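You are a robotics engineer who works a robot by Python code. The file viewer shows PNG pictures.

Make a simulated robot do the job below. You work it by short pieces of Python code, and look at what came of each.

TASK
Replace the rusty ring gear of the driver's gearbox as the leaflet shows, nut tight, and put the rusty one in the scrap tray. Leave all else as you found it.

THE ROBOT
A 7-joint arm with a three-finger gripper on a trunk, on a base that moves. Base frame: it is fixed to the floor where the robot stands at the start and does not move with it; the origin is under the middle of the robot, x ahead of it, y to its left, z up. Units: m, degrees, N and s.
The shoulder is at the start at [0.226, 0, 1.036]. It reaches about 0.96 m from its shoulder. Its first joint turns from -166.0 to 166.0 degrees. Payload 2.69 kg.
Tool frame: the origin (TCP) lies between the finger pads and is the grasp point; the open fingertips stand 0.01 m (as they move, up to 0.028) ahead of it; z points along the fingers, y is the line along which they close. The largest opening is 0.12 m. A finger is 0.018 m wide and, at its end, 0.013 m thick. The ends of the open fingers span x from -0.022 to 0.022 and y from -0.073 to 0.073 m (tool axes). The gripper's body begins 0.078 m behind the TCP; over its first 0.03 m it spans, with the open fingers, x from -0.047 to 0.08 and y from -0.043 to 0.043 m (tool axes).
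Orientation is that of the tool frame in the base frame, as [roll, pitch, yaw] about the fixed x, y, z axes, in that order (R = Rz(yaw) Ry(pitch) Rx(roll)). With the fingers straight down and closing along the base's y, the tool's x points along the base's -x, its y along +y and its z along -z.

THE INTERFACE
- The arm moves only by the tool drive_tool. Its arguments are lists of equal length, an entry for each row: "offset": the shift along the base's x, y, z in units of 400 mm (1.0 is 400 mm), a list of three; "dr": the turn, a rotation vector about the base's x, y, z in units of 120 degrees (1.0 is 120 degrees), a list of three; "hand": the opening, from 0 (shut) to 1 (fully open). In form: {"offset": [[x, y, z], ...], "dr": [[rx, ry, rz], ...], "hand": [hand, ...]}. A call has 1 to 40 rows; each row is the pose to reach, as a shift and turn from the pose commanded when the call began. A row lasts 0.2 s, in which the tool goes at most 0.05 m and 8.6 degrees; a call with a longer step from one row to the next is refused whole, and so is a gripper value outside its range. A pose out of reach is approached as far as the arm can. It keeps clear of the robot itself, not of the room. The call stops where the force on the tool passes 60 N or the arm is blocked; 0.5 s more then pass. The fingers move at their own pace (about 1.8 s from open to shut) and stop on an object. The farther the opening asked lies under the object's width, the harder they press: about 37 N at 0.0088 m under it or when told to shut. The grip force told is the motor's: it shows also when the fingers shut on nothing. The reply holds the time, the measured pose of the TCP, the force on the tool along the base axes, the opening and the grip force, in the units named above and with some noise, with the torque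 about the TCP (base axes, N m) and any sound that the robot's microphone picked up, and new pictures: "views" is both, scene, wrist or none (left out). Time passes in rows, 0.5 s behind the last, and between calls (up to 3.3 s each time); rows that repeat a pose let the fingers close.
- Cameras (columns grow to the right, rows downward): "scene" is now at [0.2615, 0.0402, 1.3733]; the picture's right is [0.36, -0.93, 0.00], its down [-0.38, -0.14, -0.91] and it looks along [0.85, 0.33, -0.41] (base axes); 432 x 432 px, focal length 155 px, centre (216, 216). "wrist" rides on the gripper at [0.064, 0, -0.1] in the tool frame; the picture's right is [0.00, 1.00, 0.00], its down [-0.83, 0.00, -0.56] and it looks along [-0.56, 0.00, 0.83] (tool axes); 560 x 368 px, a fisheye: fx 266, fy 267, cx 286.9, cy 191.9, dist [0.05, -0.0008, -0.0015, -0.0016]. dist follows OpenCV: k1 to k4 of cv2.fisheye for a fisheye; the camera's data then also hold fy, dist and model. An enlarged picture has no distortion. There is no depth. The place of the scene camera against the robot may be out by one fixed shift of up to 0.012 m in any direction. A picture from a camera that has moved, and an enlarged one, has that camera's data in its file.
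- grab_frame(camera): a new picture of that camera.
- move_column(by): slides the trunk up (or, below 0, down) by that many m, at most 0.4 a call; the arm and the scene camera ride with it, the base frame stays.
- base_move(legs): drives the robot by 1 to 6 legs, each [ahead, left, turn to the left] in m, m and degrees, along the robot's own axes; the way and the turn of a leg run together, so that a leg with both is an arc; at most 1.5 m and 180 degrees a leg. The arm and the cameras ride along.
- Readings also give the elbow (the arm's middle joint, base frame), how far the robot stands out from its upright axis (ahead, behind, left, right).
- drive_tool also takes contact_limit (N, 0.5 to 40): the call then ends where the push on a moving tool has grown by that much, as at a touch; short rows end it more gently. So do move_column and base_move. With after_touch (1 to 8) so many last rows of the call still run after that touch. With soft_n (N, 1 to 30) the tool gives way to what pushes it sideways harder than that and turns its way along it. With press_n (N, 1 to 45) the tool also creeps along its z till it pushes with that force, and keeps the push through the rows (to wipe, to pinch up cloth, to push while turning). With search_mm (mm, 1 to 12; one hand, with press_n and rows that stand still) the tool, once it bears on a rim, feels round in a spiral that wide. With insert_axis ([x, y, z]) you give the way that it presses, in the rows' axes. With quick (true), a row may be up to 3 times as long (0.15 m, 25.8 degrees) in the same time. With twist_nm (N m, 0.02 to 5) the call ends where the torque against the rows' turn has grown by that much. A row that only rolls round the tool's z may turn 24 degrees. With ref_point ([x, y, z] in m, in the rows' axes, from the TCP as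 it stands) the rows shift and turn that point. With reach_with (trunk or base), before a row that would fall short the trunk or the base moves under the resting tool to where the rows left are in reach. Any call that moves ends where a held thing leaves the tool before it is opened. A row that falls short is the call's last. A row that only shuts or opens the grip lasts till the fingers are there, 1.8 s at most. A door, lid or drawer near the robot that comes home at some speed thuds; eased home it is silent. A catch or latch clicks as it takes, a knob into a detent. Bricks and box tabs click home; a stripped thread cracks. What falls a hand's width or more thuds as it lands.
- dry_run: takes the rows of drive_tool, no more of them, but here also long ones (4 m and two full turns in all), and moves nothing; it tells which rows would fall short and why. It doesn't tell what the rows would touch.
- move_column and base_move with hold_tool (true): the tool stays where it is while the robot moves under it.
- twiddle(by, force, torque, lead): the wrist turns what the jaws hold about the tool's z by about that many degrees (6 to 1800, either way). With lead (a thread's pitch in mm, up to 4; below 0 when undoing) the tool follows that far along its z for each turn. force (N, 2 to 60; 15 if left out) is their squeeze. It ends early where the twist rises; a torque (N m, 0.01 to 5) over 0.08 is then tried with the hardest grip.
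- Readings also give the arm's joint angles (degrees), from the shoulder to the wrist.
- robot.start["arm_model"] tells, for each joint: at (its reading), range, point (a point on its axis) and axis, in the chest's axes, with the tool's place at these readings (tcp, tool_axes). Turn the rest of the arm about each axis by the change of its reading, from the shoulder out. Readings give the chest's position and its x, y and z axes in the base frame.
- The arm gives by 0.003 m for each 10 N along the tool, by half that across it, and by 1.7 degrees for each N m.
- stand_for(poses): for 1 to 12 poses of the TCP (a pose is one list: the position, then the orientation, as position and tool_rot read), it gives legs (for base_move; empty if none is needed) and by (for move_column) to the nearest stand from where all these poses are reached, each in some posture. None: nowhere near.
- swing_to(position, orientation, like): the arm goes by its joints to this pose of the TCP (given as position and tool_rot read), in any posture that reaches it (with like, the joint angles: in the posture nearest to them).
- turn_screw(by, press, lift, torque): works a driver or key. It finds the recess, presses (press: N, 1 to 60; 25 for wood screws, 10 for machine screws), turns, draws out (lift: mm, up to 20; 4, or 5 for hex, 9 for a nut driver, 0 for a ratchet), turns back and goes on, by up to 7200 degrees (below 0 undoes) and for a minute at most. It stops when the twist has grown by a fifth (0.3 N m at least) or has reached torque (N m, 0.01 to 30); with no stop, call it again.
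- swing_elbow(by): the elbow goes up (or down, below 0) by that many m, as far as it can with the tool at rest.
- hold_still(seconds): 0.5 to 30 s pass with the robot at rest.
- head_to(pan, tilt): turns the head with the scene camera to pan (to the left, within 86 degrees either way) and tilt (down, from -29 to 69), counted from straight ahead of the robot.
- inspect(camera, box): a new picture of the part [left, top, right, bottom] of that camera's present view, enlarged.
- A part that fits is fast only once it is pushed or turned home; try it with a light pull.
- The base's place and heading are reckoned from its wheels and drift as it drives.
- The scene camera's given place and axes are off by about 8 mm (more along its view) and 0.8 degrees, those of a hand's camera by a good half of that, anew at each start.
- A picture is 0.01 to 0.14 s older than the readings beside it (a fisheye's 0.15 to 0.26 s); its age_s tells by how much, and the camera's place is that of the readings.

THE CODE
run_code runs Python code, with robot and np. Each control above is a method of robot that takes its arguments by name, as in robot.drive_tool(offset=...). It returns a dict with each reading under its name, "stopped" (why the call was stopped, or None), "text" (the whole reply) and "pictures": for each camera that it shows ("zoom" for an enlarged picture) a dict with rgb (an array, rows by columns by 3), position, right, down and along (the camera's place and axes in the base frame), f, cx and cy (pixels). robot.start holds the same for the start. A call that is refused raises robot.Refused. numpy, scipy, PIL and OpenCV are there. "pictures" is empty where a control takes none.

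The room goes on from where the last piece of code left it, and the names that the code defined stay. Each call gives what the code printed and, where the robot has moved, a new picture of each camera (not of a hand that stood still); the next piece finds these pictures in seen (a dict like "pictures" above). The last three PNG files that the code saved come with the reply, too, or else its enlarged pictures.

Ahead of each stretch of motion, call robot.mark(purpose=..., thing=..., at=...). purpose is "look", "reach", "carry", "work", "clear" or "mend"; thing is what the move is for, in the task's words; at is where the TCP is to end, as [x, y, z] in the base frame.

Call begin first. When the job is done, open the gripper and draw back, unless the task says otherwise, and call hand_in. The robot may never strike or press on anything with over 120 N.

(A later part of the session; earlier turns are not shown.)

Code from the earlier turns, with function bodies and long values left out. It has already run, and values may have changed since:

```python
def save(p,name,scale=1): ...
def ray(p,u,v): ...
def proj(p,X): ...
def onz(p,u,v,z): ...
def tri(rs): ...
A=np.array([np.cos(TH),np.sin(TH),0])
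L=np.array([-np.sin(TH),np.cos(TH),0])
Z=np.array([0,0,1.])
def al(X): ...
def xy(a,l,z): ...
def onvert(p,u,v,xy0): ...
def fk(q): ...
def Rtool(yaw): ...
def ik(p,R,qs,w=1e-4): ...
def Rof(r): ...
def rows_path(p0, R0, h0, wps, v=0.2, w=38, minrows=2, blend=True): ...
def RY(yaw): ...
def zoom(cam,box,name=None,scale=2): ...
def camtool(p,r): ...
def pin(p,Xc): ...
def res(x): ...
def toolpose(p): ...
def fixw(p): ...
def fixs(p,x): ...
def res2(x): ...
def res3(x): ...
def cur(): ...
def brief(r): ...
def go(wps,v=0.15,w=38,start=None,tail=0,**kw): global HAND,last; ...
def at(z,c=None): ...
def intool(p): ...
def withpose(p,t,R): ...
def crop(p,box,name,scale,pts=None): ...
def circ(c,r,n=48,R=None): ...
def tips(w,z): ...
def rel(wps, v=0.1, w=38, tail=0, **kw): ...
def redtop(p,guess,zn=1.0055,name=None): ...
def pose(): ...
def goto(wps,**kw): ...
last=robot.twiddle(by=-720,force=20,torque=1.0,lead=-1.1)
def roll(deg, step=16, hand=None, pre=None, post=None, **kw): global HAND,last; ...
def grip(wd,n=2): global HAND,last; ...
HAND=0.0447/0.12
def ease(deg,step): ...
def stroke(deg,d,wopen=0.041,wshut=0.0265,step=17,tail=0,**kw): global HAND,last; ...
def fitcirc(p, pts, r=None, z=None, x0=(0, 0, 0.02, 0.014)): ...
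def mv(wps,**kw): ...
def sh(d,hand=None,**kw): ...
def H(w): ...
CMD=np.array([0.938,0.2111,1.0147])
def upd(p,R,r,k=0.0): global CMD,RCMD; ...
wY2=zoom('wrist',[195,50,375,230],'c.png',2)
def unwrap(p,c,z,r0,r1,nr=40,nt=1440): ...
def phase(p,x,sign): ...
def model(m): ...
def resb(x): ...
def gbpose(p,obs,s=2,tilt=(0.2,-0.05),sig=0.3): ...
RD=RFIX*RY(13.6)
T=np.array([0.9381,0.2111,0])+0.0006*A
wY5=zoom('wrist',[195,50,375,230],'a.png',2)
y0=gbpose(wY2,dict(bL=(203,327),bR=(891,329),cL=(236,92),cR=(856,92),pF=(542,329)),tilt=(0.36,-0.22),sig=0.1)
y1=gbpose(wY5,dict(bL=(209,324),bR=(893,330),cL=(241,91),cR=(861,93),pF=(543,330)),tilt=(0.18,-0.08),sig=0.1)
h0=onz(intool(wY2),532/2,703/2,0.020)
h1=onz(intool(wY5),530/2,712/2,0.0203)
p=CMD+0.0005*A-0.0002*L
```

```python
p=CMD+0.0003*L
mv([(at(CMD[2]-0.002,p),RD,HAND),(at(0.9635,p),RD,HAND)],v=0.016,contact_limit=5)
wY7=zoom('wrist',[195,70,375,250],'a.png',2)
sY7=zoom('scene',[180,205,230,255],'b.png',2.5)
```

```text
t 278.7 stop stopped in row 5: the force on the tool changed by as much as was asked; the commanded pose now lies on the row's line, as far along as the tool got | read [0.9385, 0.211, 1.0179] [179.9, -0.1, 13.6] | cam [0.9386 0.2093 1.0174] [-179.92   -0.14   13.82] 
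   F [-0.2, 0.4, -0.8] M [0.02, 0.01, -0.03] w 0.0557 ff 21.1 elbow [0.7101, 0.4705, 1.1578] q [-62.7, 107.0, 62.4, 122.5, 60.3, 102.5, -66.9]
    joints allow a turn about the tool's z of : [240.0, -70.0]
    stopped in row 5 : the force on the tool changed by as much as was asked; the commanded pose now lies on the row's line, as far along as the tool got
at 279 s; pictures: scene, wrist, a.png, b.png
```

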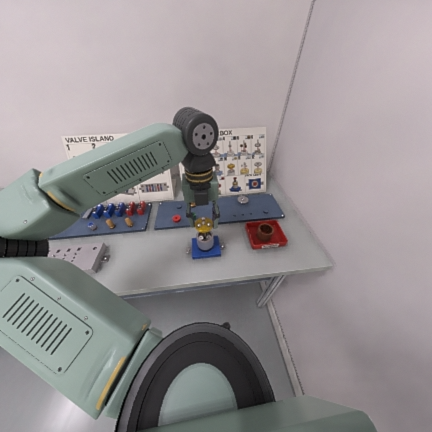

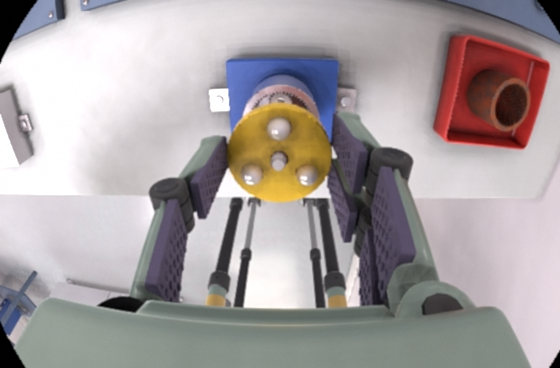

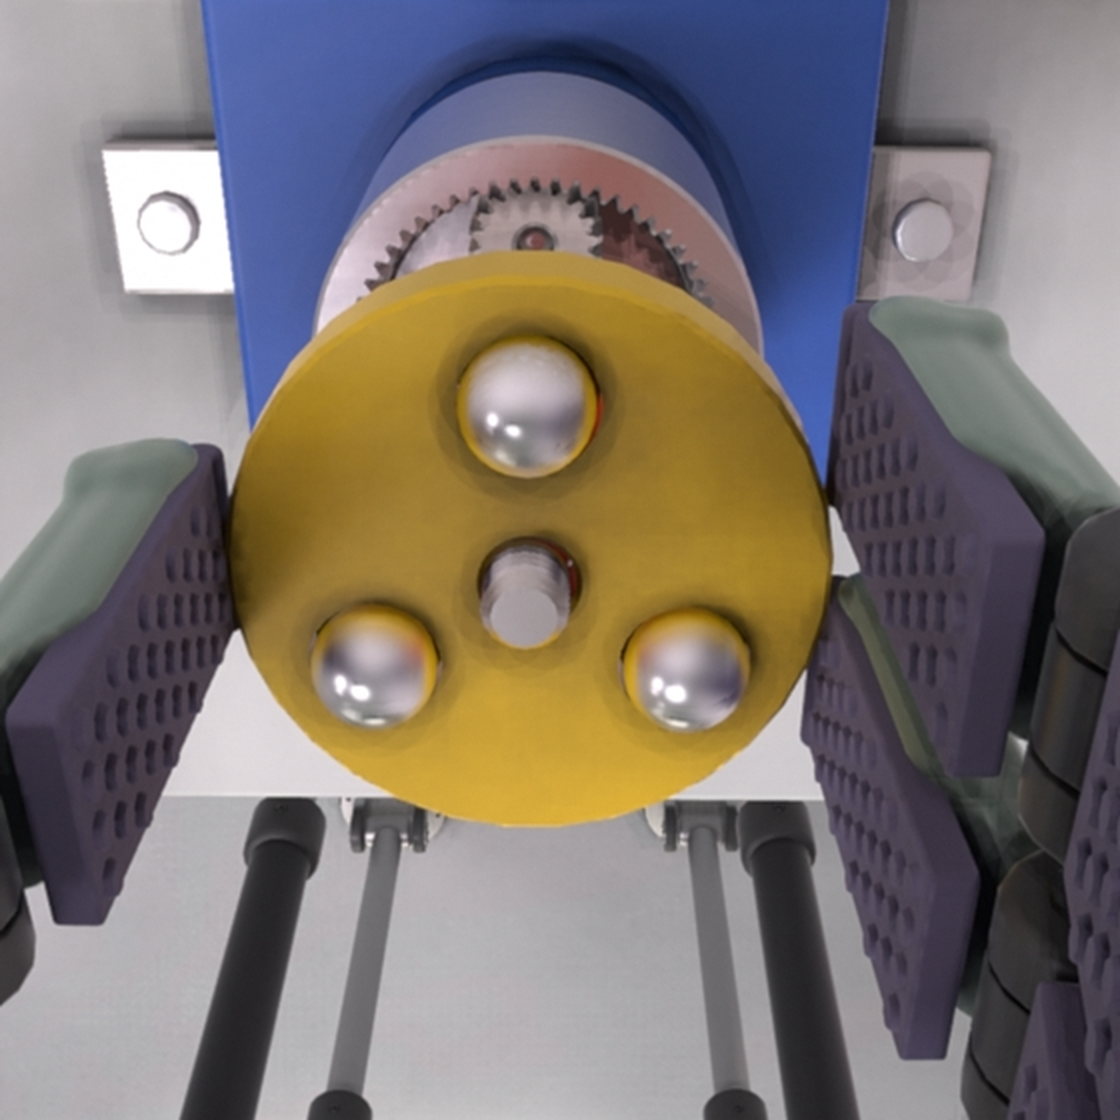

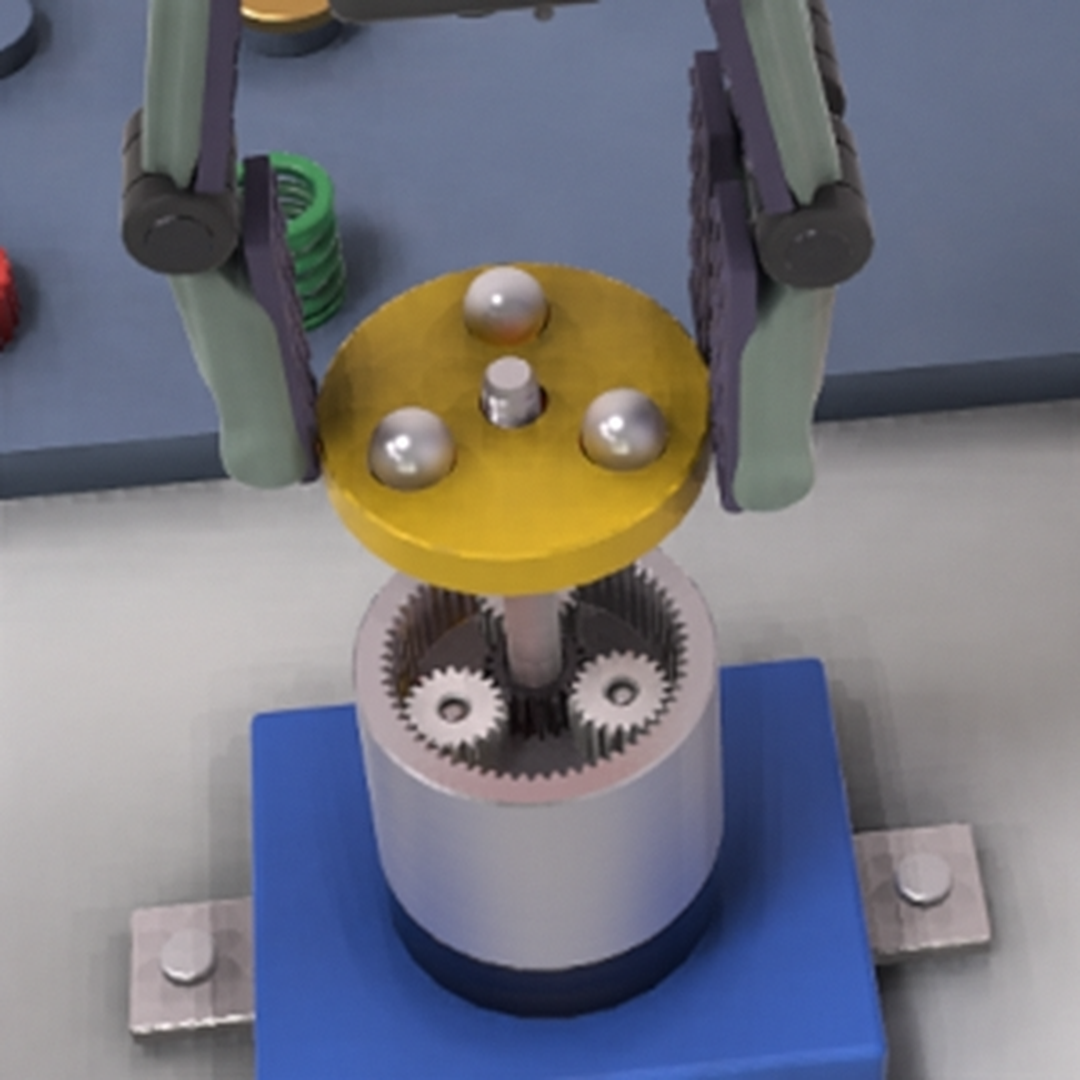

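```python
wE=zoom('wrist',[262,143,298,179],'a.png',2)
sD=zoom('scene',[195,215,213,233],'b.png',2)
print(last['text'])
```

```text
clock: 278.7
position: [0.9385, 0.211, 1.0179]
tool_rot: [179.9, -0.1, 13.6]
ft_force: [-0.2, 0.4, -0.8]
moment: [0.02, 0.01, -0.03]
width: 0.0557
finger_force: 21.1
joint angles: [-62.7, 107.0, 62.4, 122.5, 60.3, 102.5, -66.9]
elbow: [0.7101, 0.4705, 1.1578]
joints allow a turn about the tool's z of: [240.0, -70.0]
trunk travel left (down, up): [-0.615, -0.001]
robot x, y, heading: [0.381, 0.0904, 13.6]
stands out: [0.659, 0.306, 0.351, 0.306]
chest position: [0.5005, 0.124, 1.0374]
chest axes: [[0.9702, 0.2422, -0.0002], [-0.2422, 0.9702, 0.0], [0.0002, 0.0001, 1.0]]
head pan, tilt: [-7.9, 44.9]
stopped in row 5: the force on the tool changed by as much as was asked; the commanded pose now lies on the row's line, as far along as the tool got
at 279 s; pictures: a.png, b.png
```

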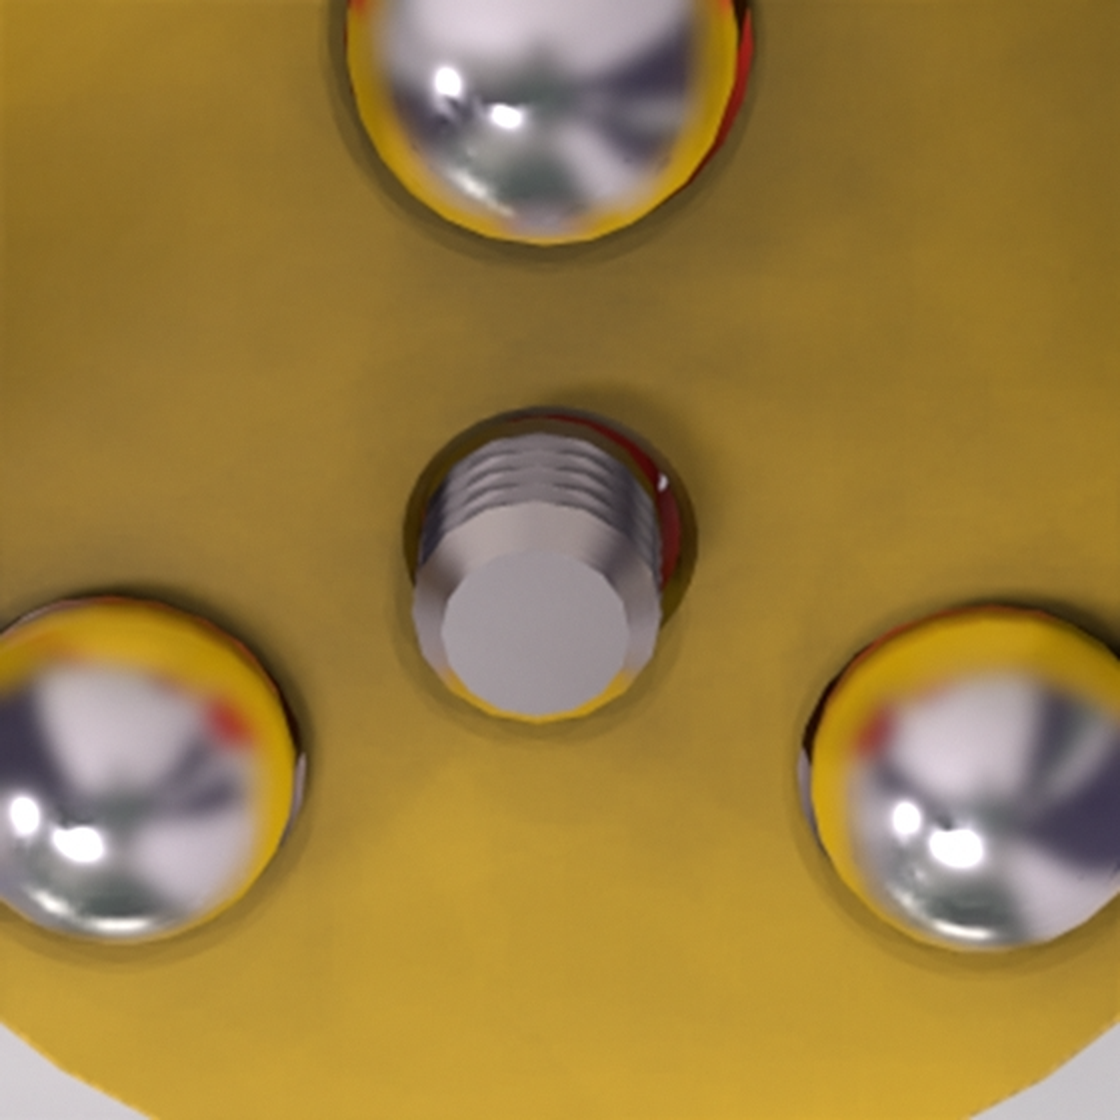

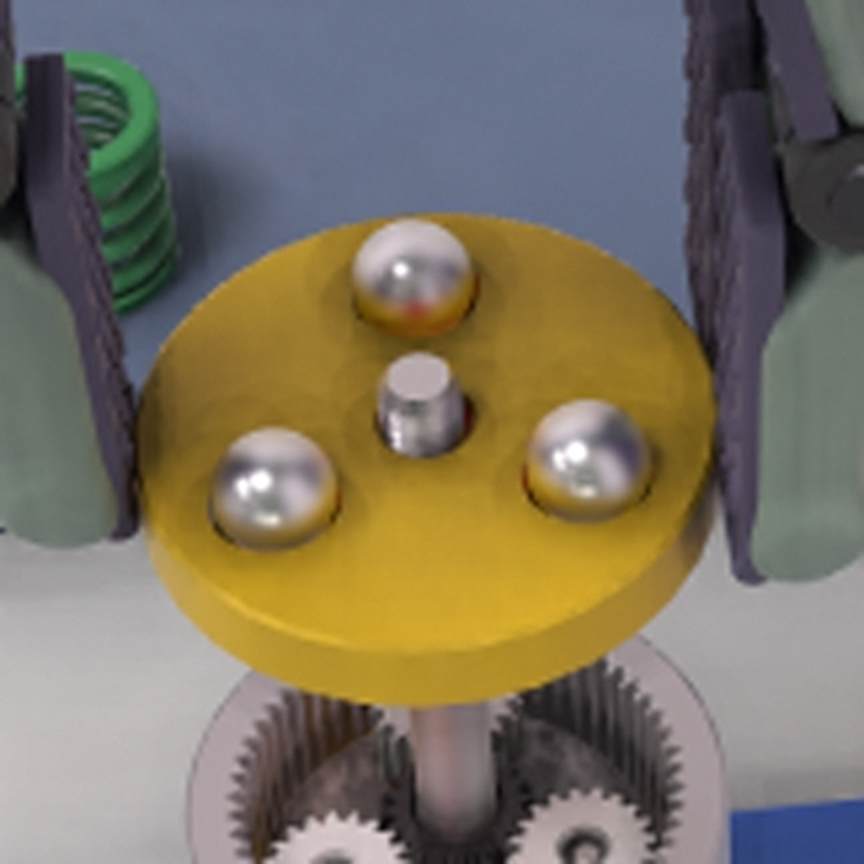

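```python
p=CMD+0.00035*L-0.0003*A
mv([(at(CMD[2]-0.0003,p),RD,HAND),(at(0.9635,p),RD,HAND)],v=0.014,contact_limit=7)
wY7=zoom('wrist',[195,70,375,250],'a.png',2)
sY7=zoom('scene',[180,205,230,255],'b.png',2.5)
```

```text
t 280.0 stop stopped in row 4: the force on the tool changed by as much as was asked; the commanded pose now lies on the row's line, as far along as the tool got | read [0.9384, 0.2109, 1.0181] [179.9, -0.1, 13.6] | cam [0.9385 0.2093 1.0176] [-179.92   -0.15   13.82] 
   F [-0.4, 0.0, -0.5] M [-0.06, 0.02, -0.04] w 0.0557 ff 20.9 elbow [0.7072, 0.47, 1.1575] q [-62.7, 107.0, 62.4, 122.5, 60.2, 102.5, -66.9]
    joints allow a turn about the tool's z of : [240.0, -60.0]
    stopped in row 4 : the force on the tool changed by as much as was asked; the commanded pose now lies on the row's line, as far along as the tool got
at 280 s; pictures: scene, wrist, a.png, b.png
```

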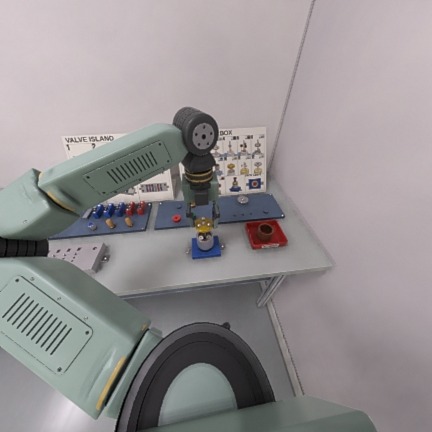

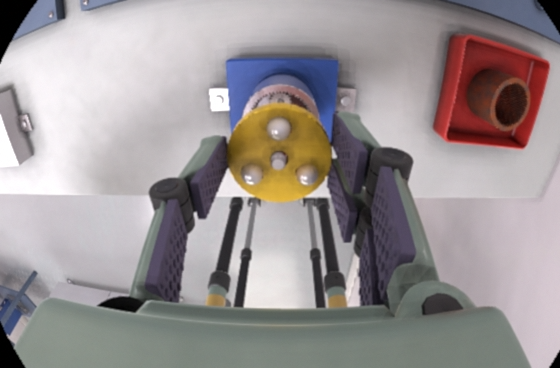

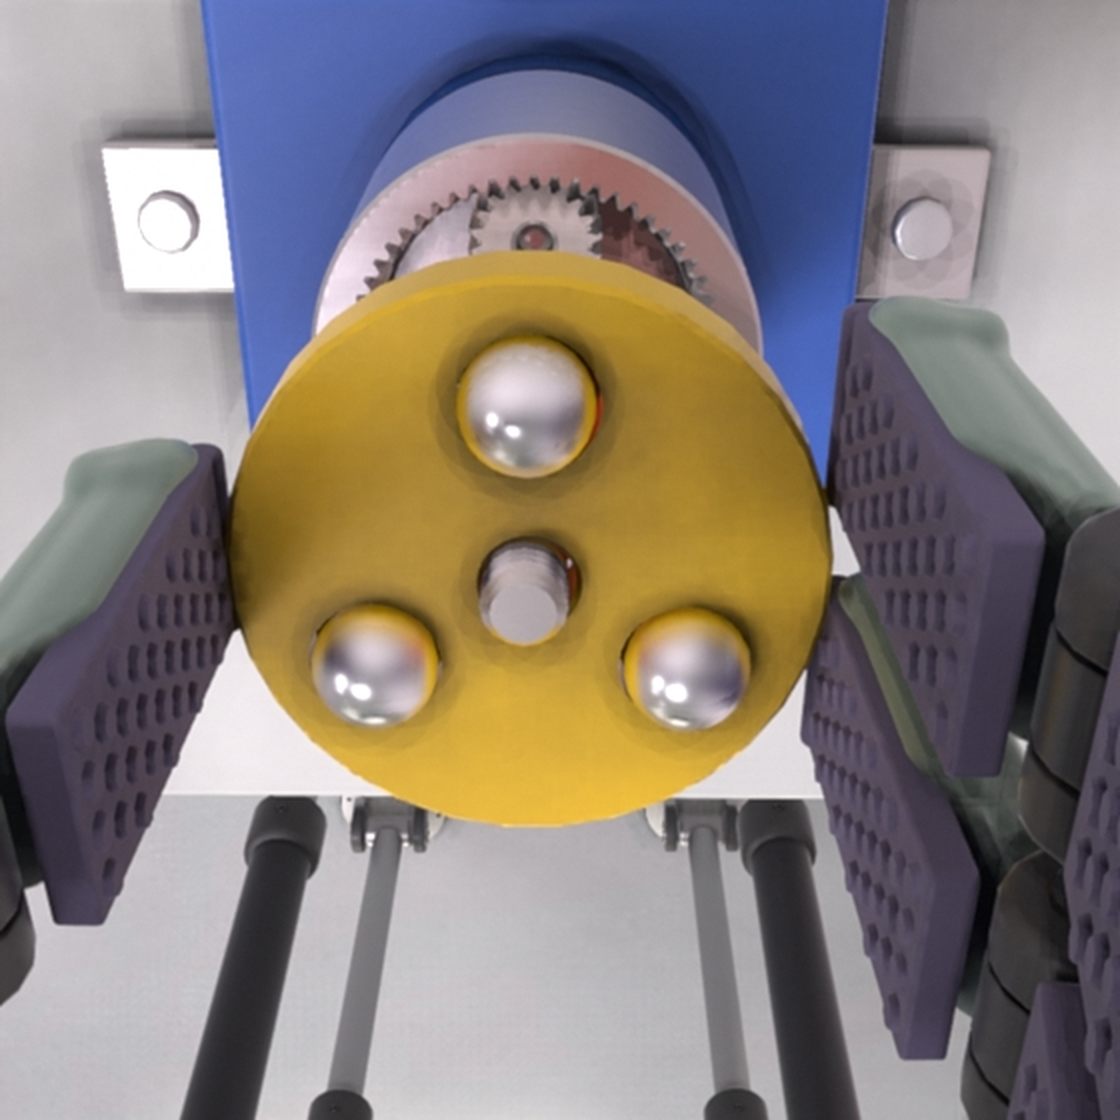

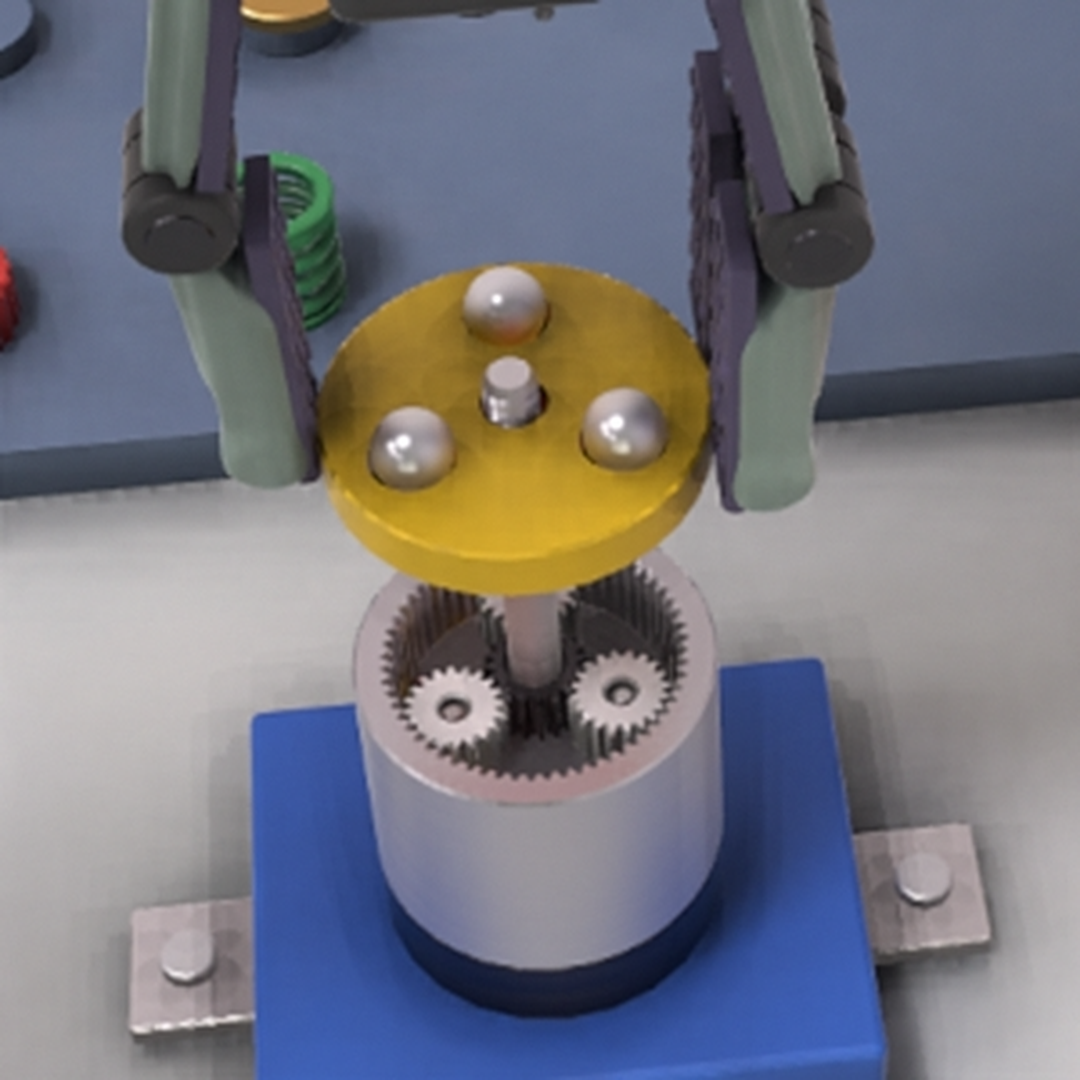

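```python
robot.mark(purpose='mend',thing='yellow ball disc onto the shaft',at=at(1.0195,CMD).tolist())
sh(0.0015*Z+0.0004*L,v=0.005)
wE=zoom('wrist',[262,143,298,179],'a.png',2)
```

```text
t 280.7 stop None | read [0.9382, 0.2112, 1.0205] [179.9, -0.1, 13.6] | cam [0.9384 0.2108 1.0204] [-179.93   -0.09   13.79] 
   F [-1.2, 0.0, -0.3] M [0.0, 0.01, 0.01] w 0.0557 ff 20.8 elbow [0.7057, 0.471, 1.1592] q [-62.8, 107.2, 62.2, 122.3, 60.0, 102.7, -66.8]
    joints allow a turn about the tool's z of : [240.0, -60.0]
at 281 s; pictures: scene, wrist, a.png
```

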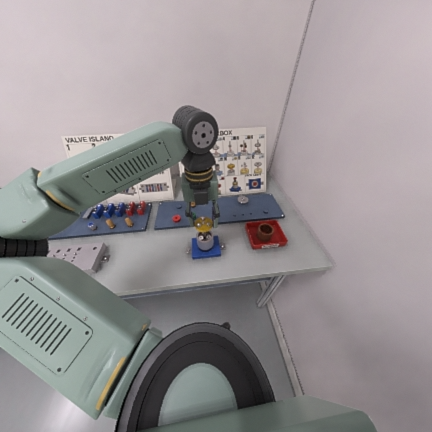

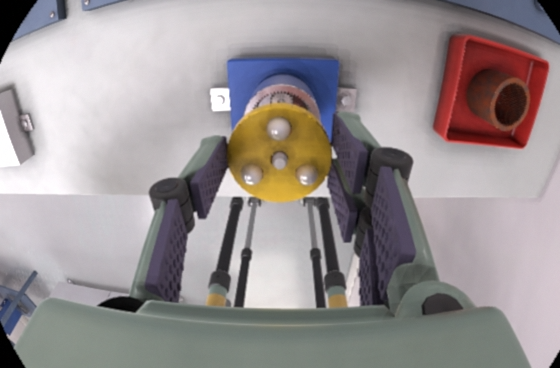

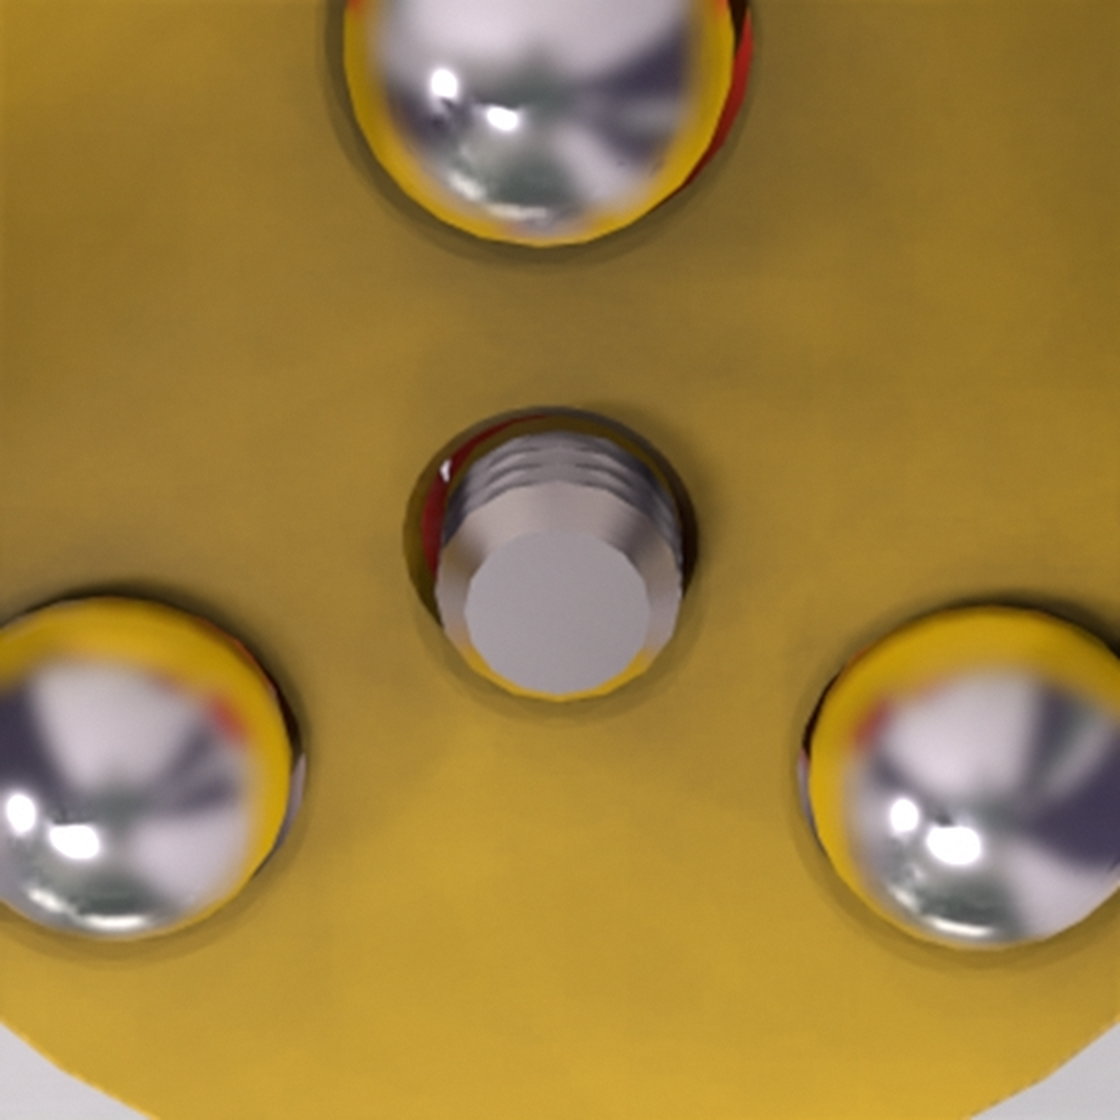

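```python
p=CMD-0.00025*L-0.0003*A
robot.mark(purpose='work',thing='yellow ball disc onto the shaft',at=at(0.969,p).tolist())
mv([(at(CMD[2]-0.0003,p),RD,HAND),(at(0.9635,p),RD,HAND)],v=0.012,contact_limit=6)
wY7=zoom('wrist',[195,70,375,250],'a.png',2)
wE=zoom('wrist',[262,143,298,179],'b.png',2)
```

```text
t 282.2 stop stopped in row 5: the force on the tool changed by as much as was asked; the commanded pose now lies on the row's line, as far along as the tool got | read [0.938, 0.2109, 1.0185] [179.7, -0.3, 13.7] | cam [0.9366 0.2101 1.0186] [179.71  -0.5   13.97] 
   F [3.3, -0.5, -1.3] M [-0.03, -0.1, 0.0] w 0.0557 ff 21.2 elbow [0.7052, 0.4702, 1.1573] q [-63.2, 106.8, 62.1, 123.0, 60.4, 102.2, -67.0]
    joints allow a turn about the tool's z of : [240.0, -60.0]
    stopped in row 5 : the force on the tool changed by as much as was asked; the commanded pose now lies on the row's line, as far along as the tool got
at 282 s; pictures: scene, wrist, a.png, b.png
```

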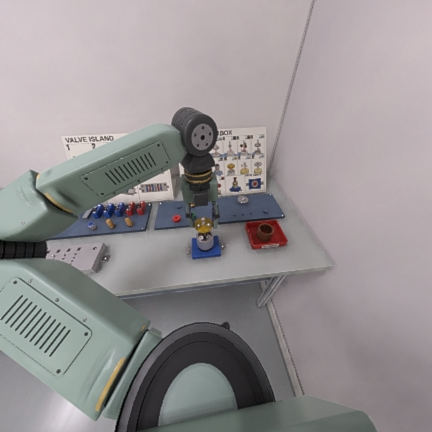

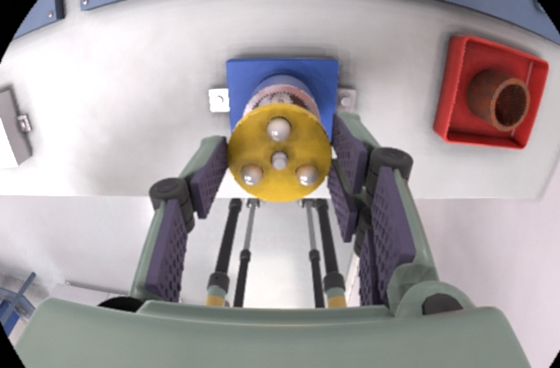

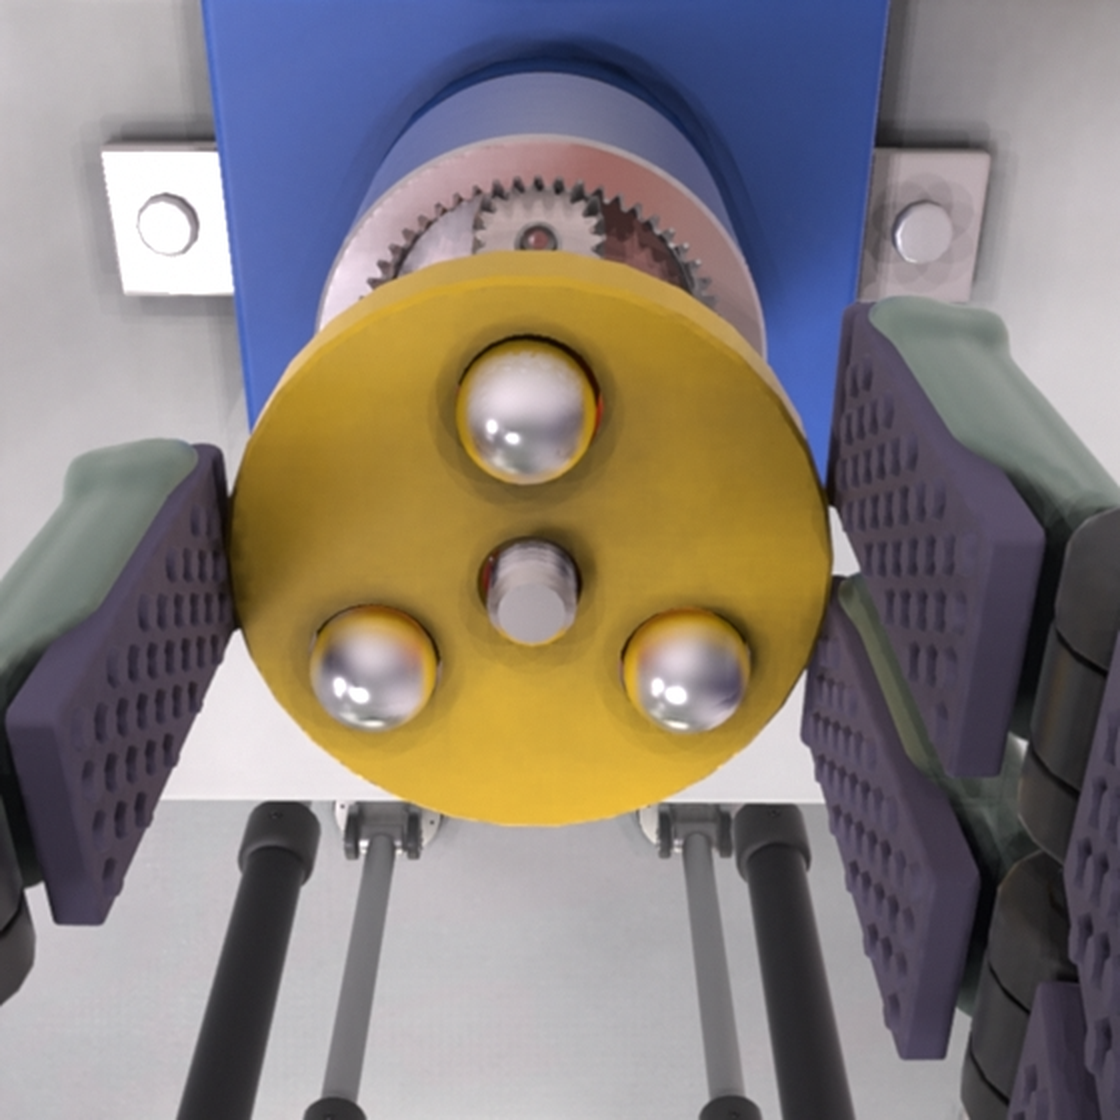

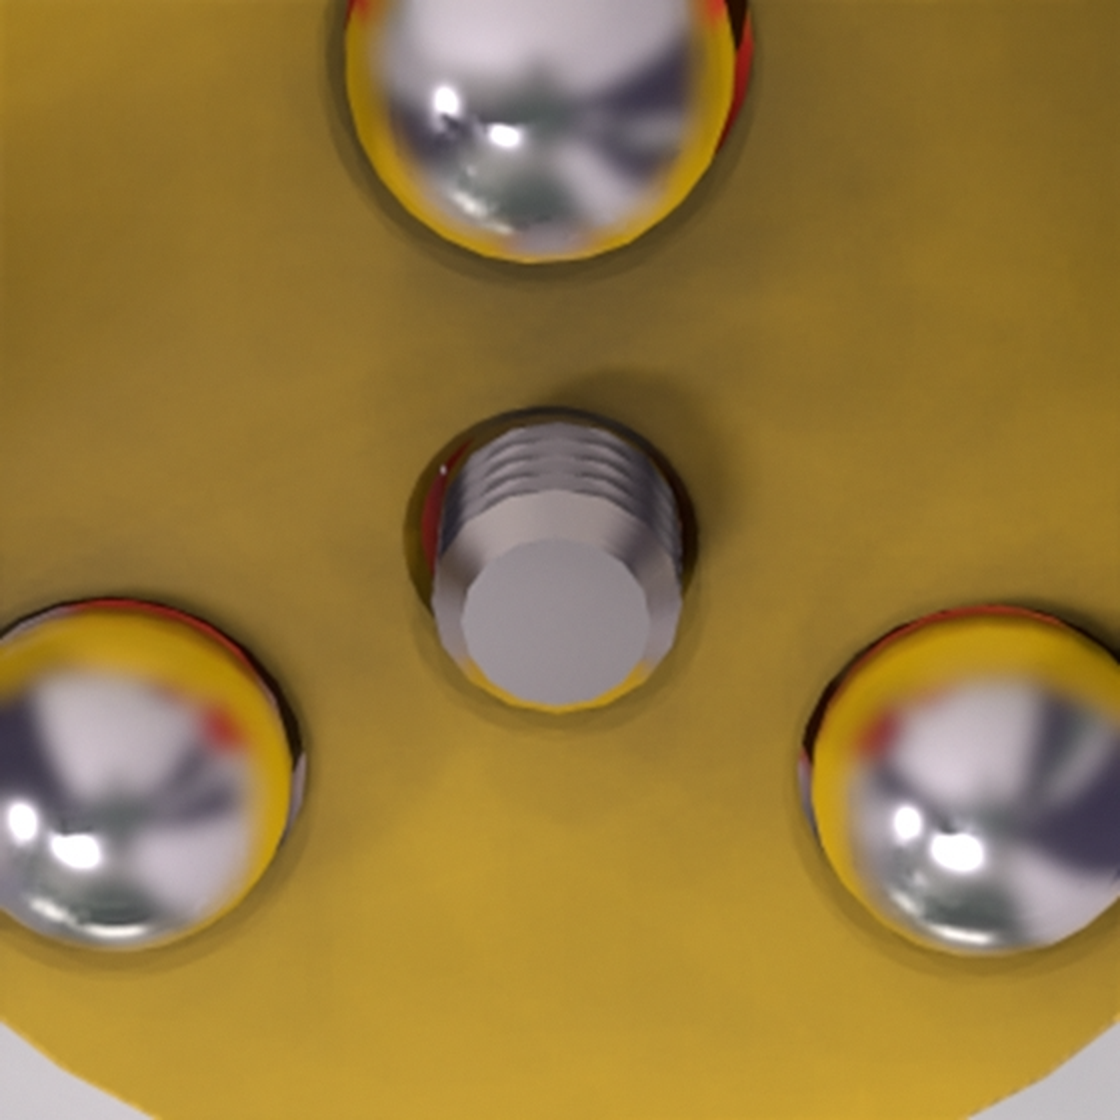

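```python
def press(path,n_still,force,**kw):
    global last,CMD
    offs=[np.array(o)/0.4 for o in path]; offs+=[offs[-1]]*n_still
    last=robot.drive_tool(offset=[o.tolist() for o in offs],dr=[[0,0,0]]*len(offs),hand=[HAND]*len(offs),press_n=force,**kw); brief(last)
    CMD=CMD+np.array(path[-1]); CMD[2]=last['position'][2]; return last
d=0.0008*A-0.0004*L
press([d*(i+1)/7 for i in range(7)],5,4)
wY7=zoom('wrist',[195,70,375,250],'a.png',2)
wE=zoom('wrist',[262,143,298,179],'b.png',2)
```

```text
t 284.8 stop None | read [0.9383, 0.2108, 1.018] [-180.0, 0.0, 13.7] | cam [0.9374 0.2106 1.0165] [-179.85   -0.07   13.99] 
   F [0.1, -0.4, 5.6] M [-0.02, -0.03, 0.01] w 0.0557 ff 20.9 elbow [0.7036, 0.4724, 1.1566] q [-62.9, 107.0, 62.5, 122.7, 60.3, 102.3, -66.9]
    mean force : [0.59, -2.76, 3.35]
    joints allow a turn about the tool's z of : [240.0, -70.0]
at 285 s; pictures: scene, wrist, a.png, b.png
```

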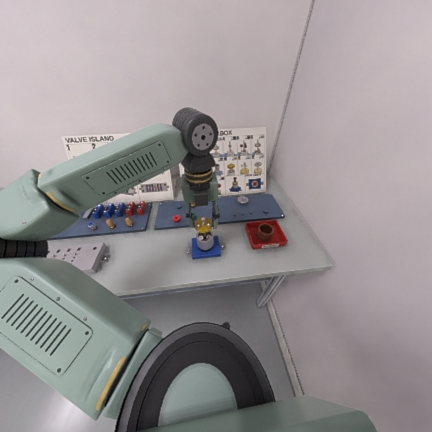

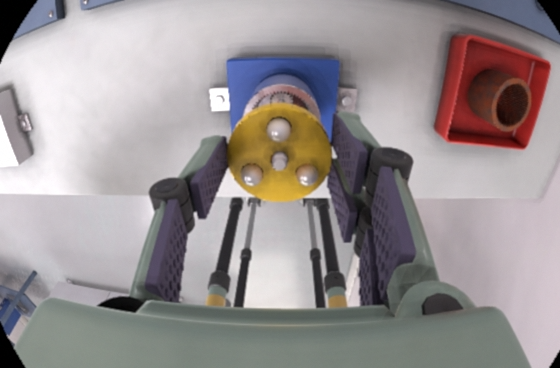

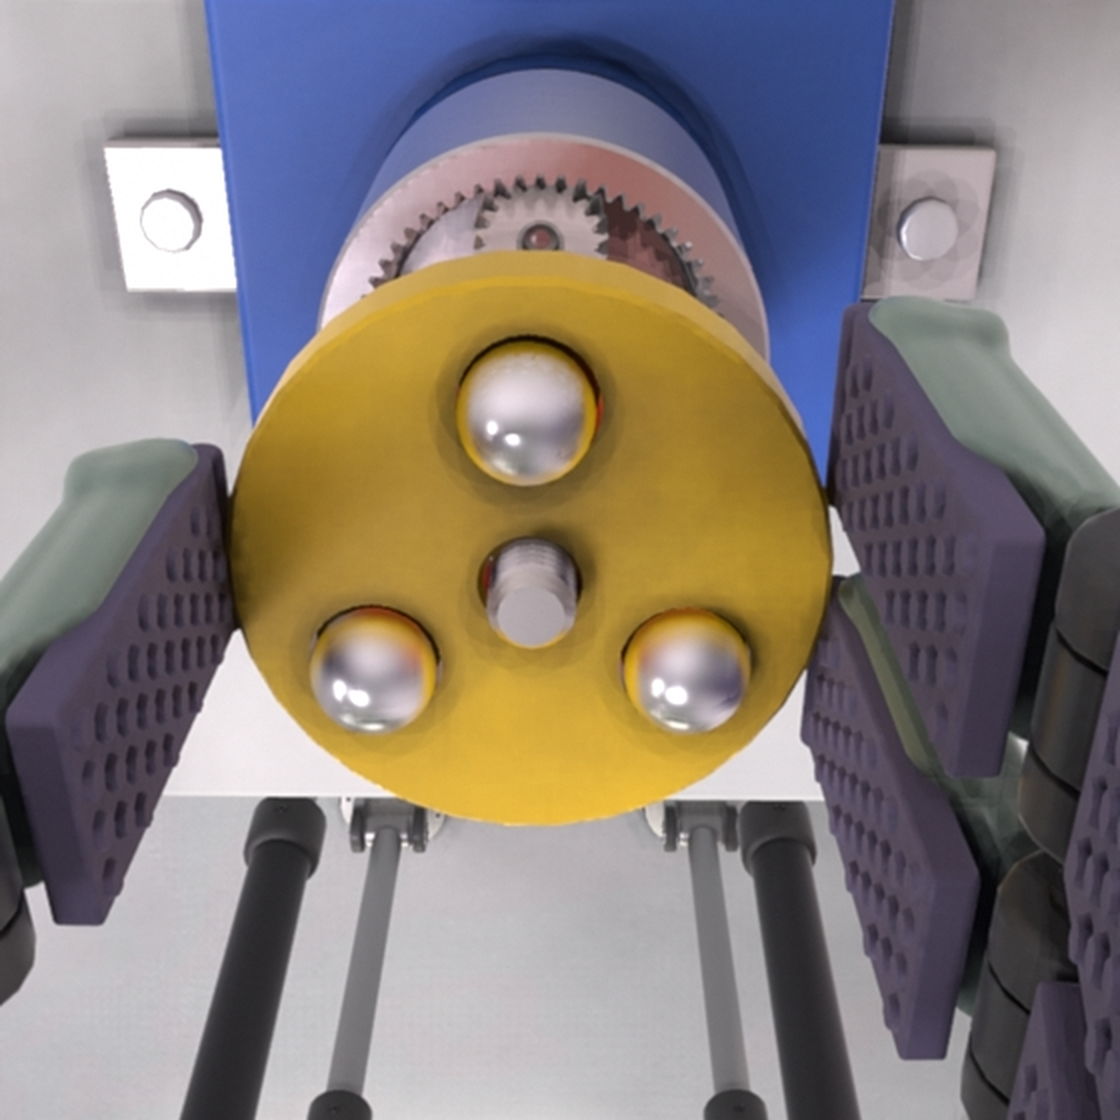

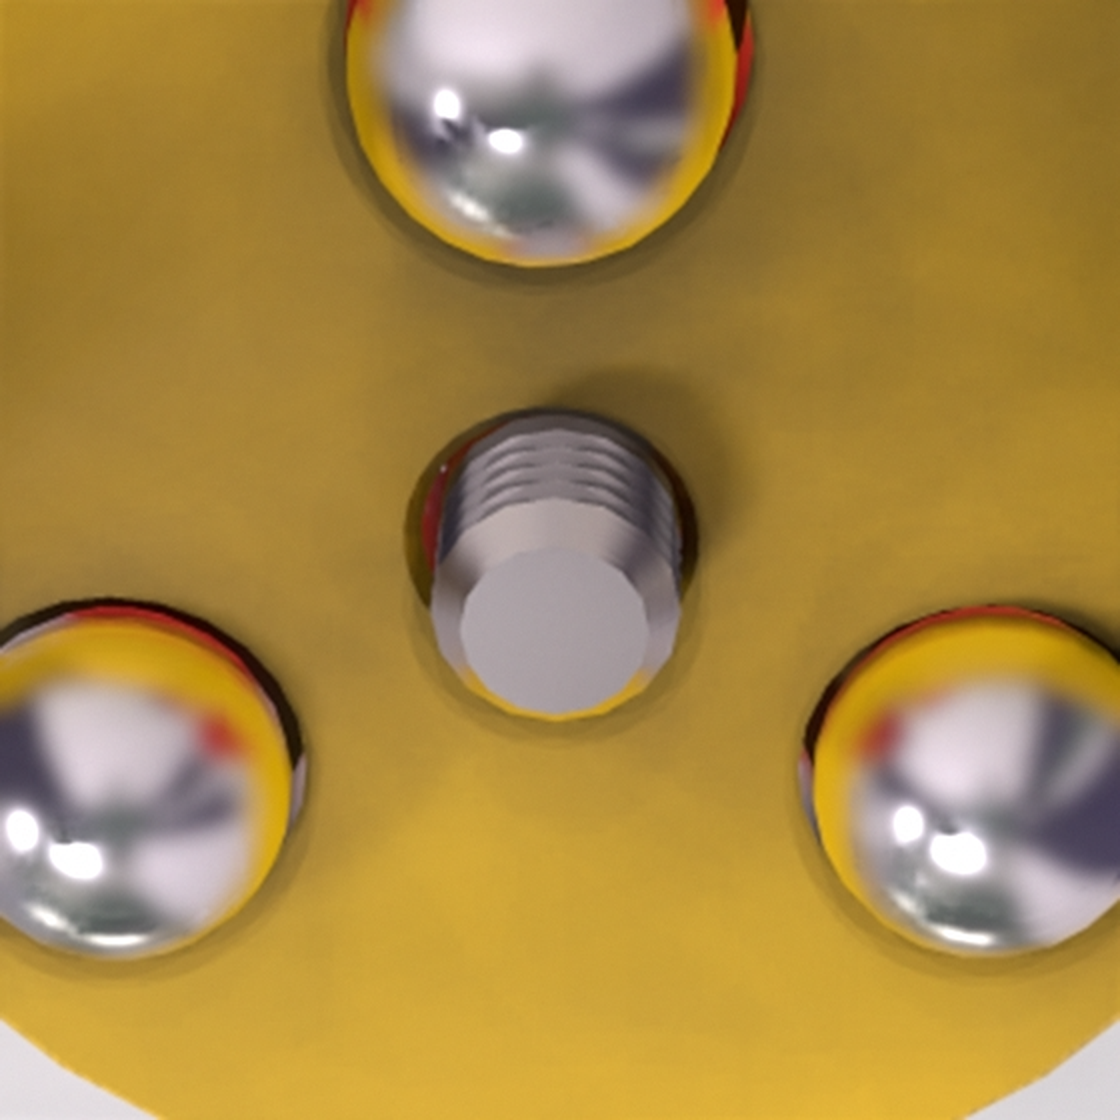

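```python
press([np.zeros(3)],3,8,search_mm=1.5)
print(last['text'])
wY7=zoom('wrist',[195,70,375,250],'a.png',2)
sY7=zoom('scene',[180,205,230,255],'b.png',2.5)
```

```text
t 290.1 stop stopped in row 4: it sank and bears again, or is held from two sides; the commanded pose is now the measured one | read [0.9379, 0.2107, 0.9688] [-179.8, 0.3, 13.7] | cam [0.9386 0.2098 0.9696] [-179.85    0.16   14.02] 
   F [-0.2, 0.3, -0.6] M [0.01, -0.01, 0.01] w 0.0557 ff 20.3 elbow [0.7053, 0.4786, 1.14] q [-63.3, 104.2, 68.0, 126.7, 65.1, 98.6, -67.7]
    mean force : [0.04, 0.03, 0.74]
    joints allow a turn about the tool's z of : [240.0, -90.0]
    the tool went since the first touch : [0.0003, -0.0001, -0.0476]
    stopped in row 4 : it sank and bears again, or is held from two sides; the commanded pose is now the measured one
clock: 290.1
position: [0.9379, 0.2107, 0.9688]
tool_rot: [-179.8, 0.3, 13.7]
ft_force: [-0.2, 0.3, -0.6]
mean force: [0.04, 0.03, 0.74]
moment: [0.01, -0.01, 0.01]
width: 0.0557
finger_force: 20.3
joint angles: [-63.3, 104.2, 68.0, 126.7, 65.1, 98.6, -67.7]
elbow: [0.7053, 0.4786, 1.14]
joints allow a turn about the tool's z of: [240.0, -90.0]
the tool went since the first touch: [0.0003, -0.0001, -0.0476]
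trunk travel left (down, up): [-0.615, -0.001]
robot x, y, heading: [0.381, 0.0904, 13.6]
stands out: [0.659, 0.306, 0.358, 0.306]
chest position: [0.5004, 0.1239, 1.0373]
chest axes: [[0.9702, 0.2422, 0.0001], [-0.2422, 0.9702, 0.0], [-0.0001, 0.0, 1.0]]
head pan, tilt: [-7.9, 44.9]
stopped in row 4: it sank and bears again, or is held from two sides; the commanded pose is now the measured one
at 290 s; pictures: scene, wrist, a.png, b.png
```

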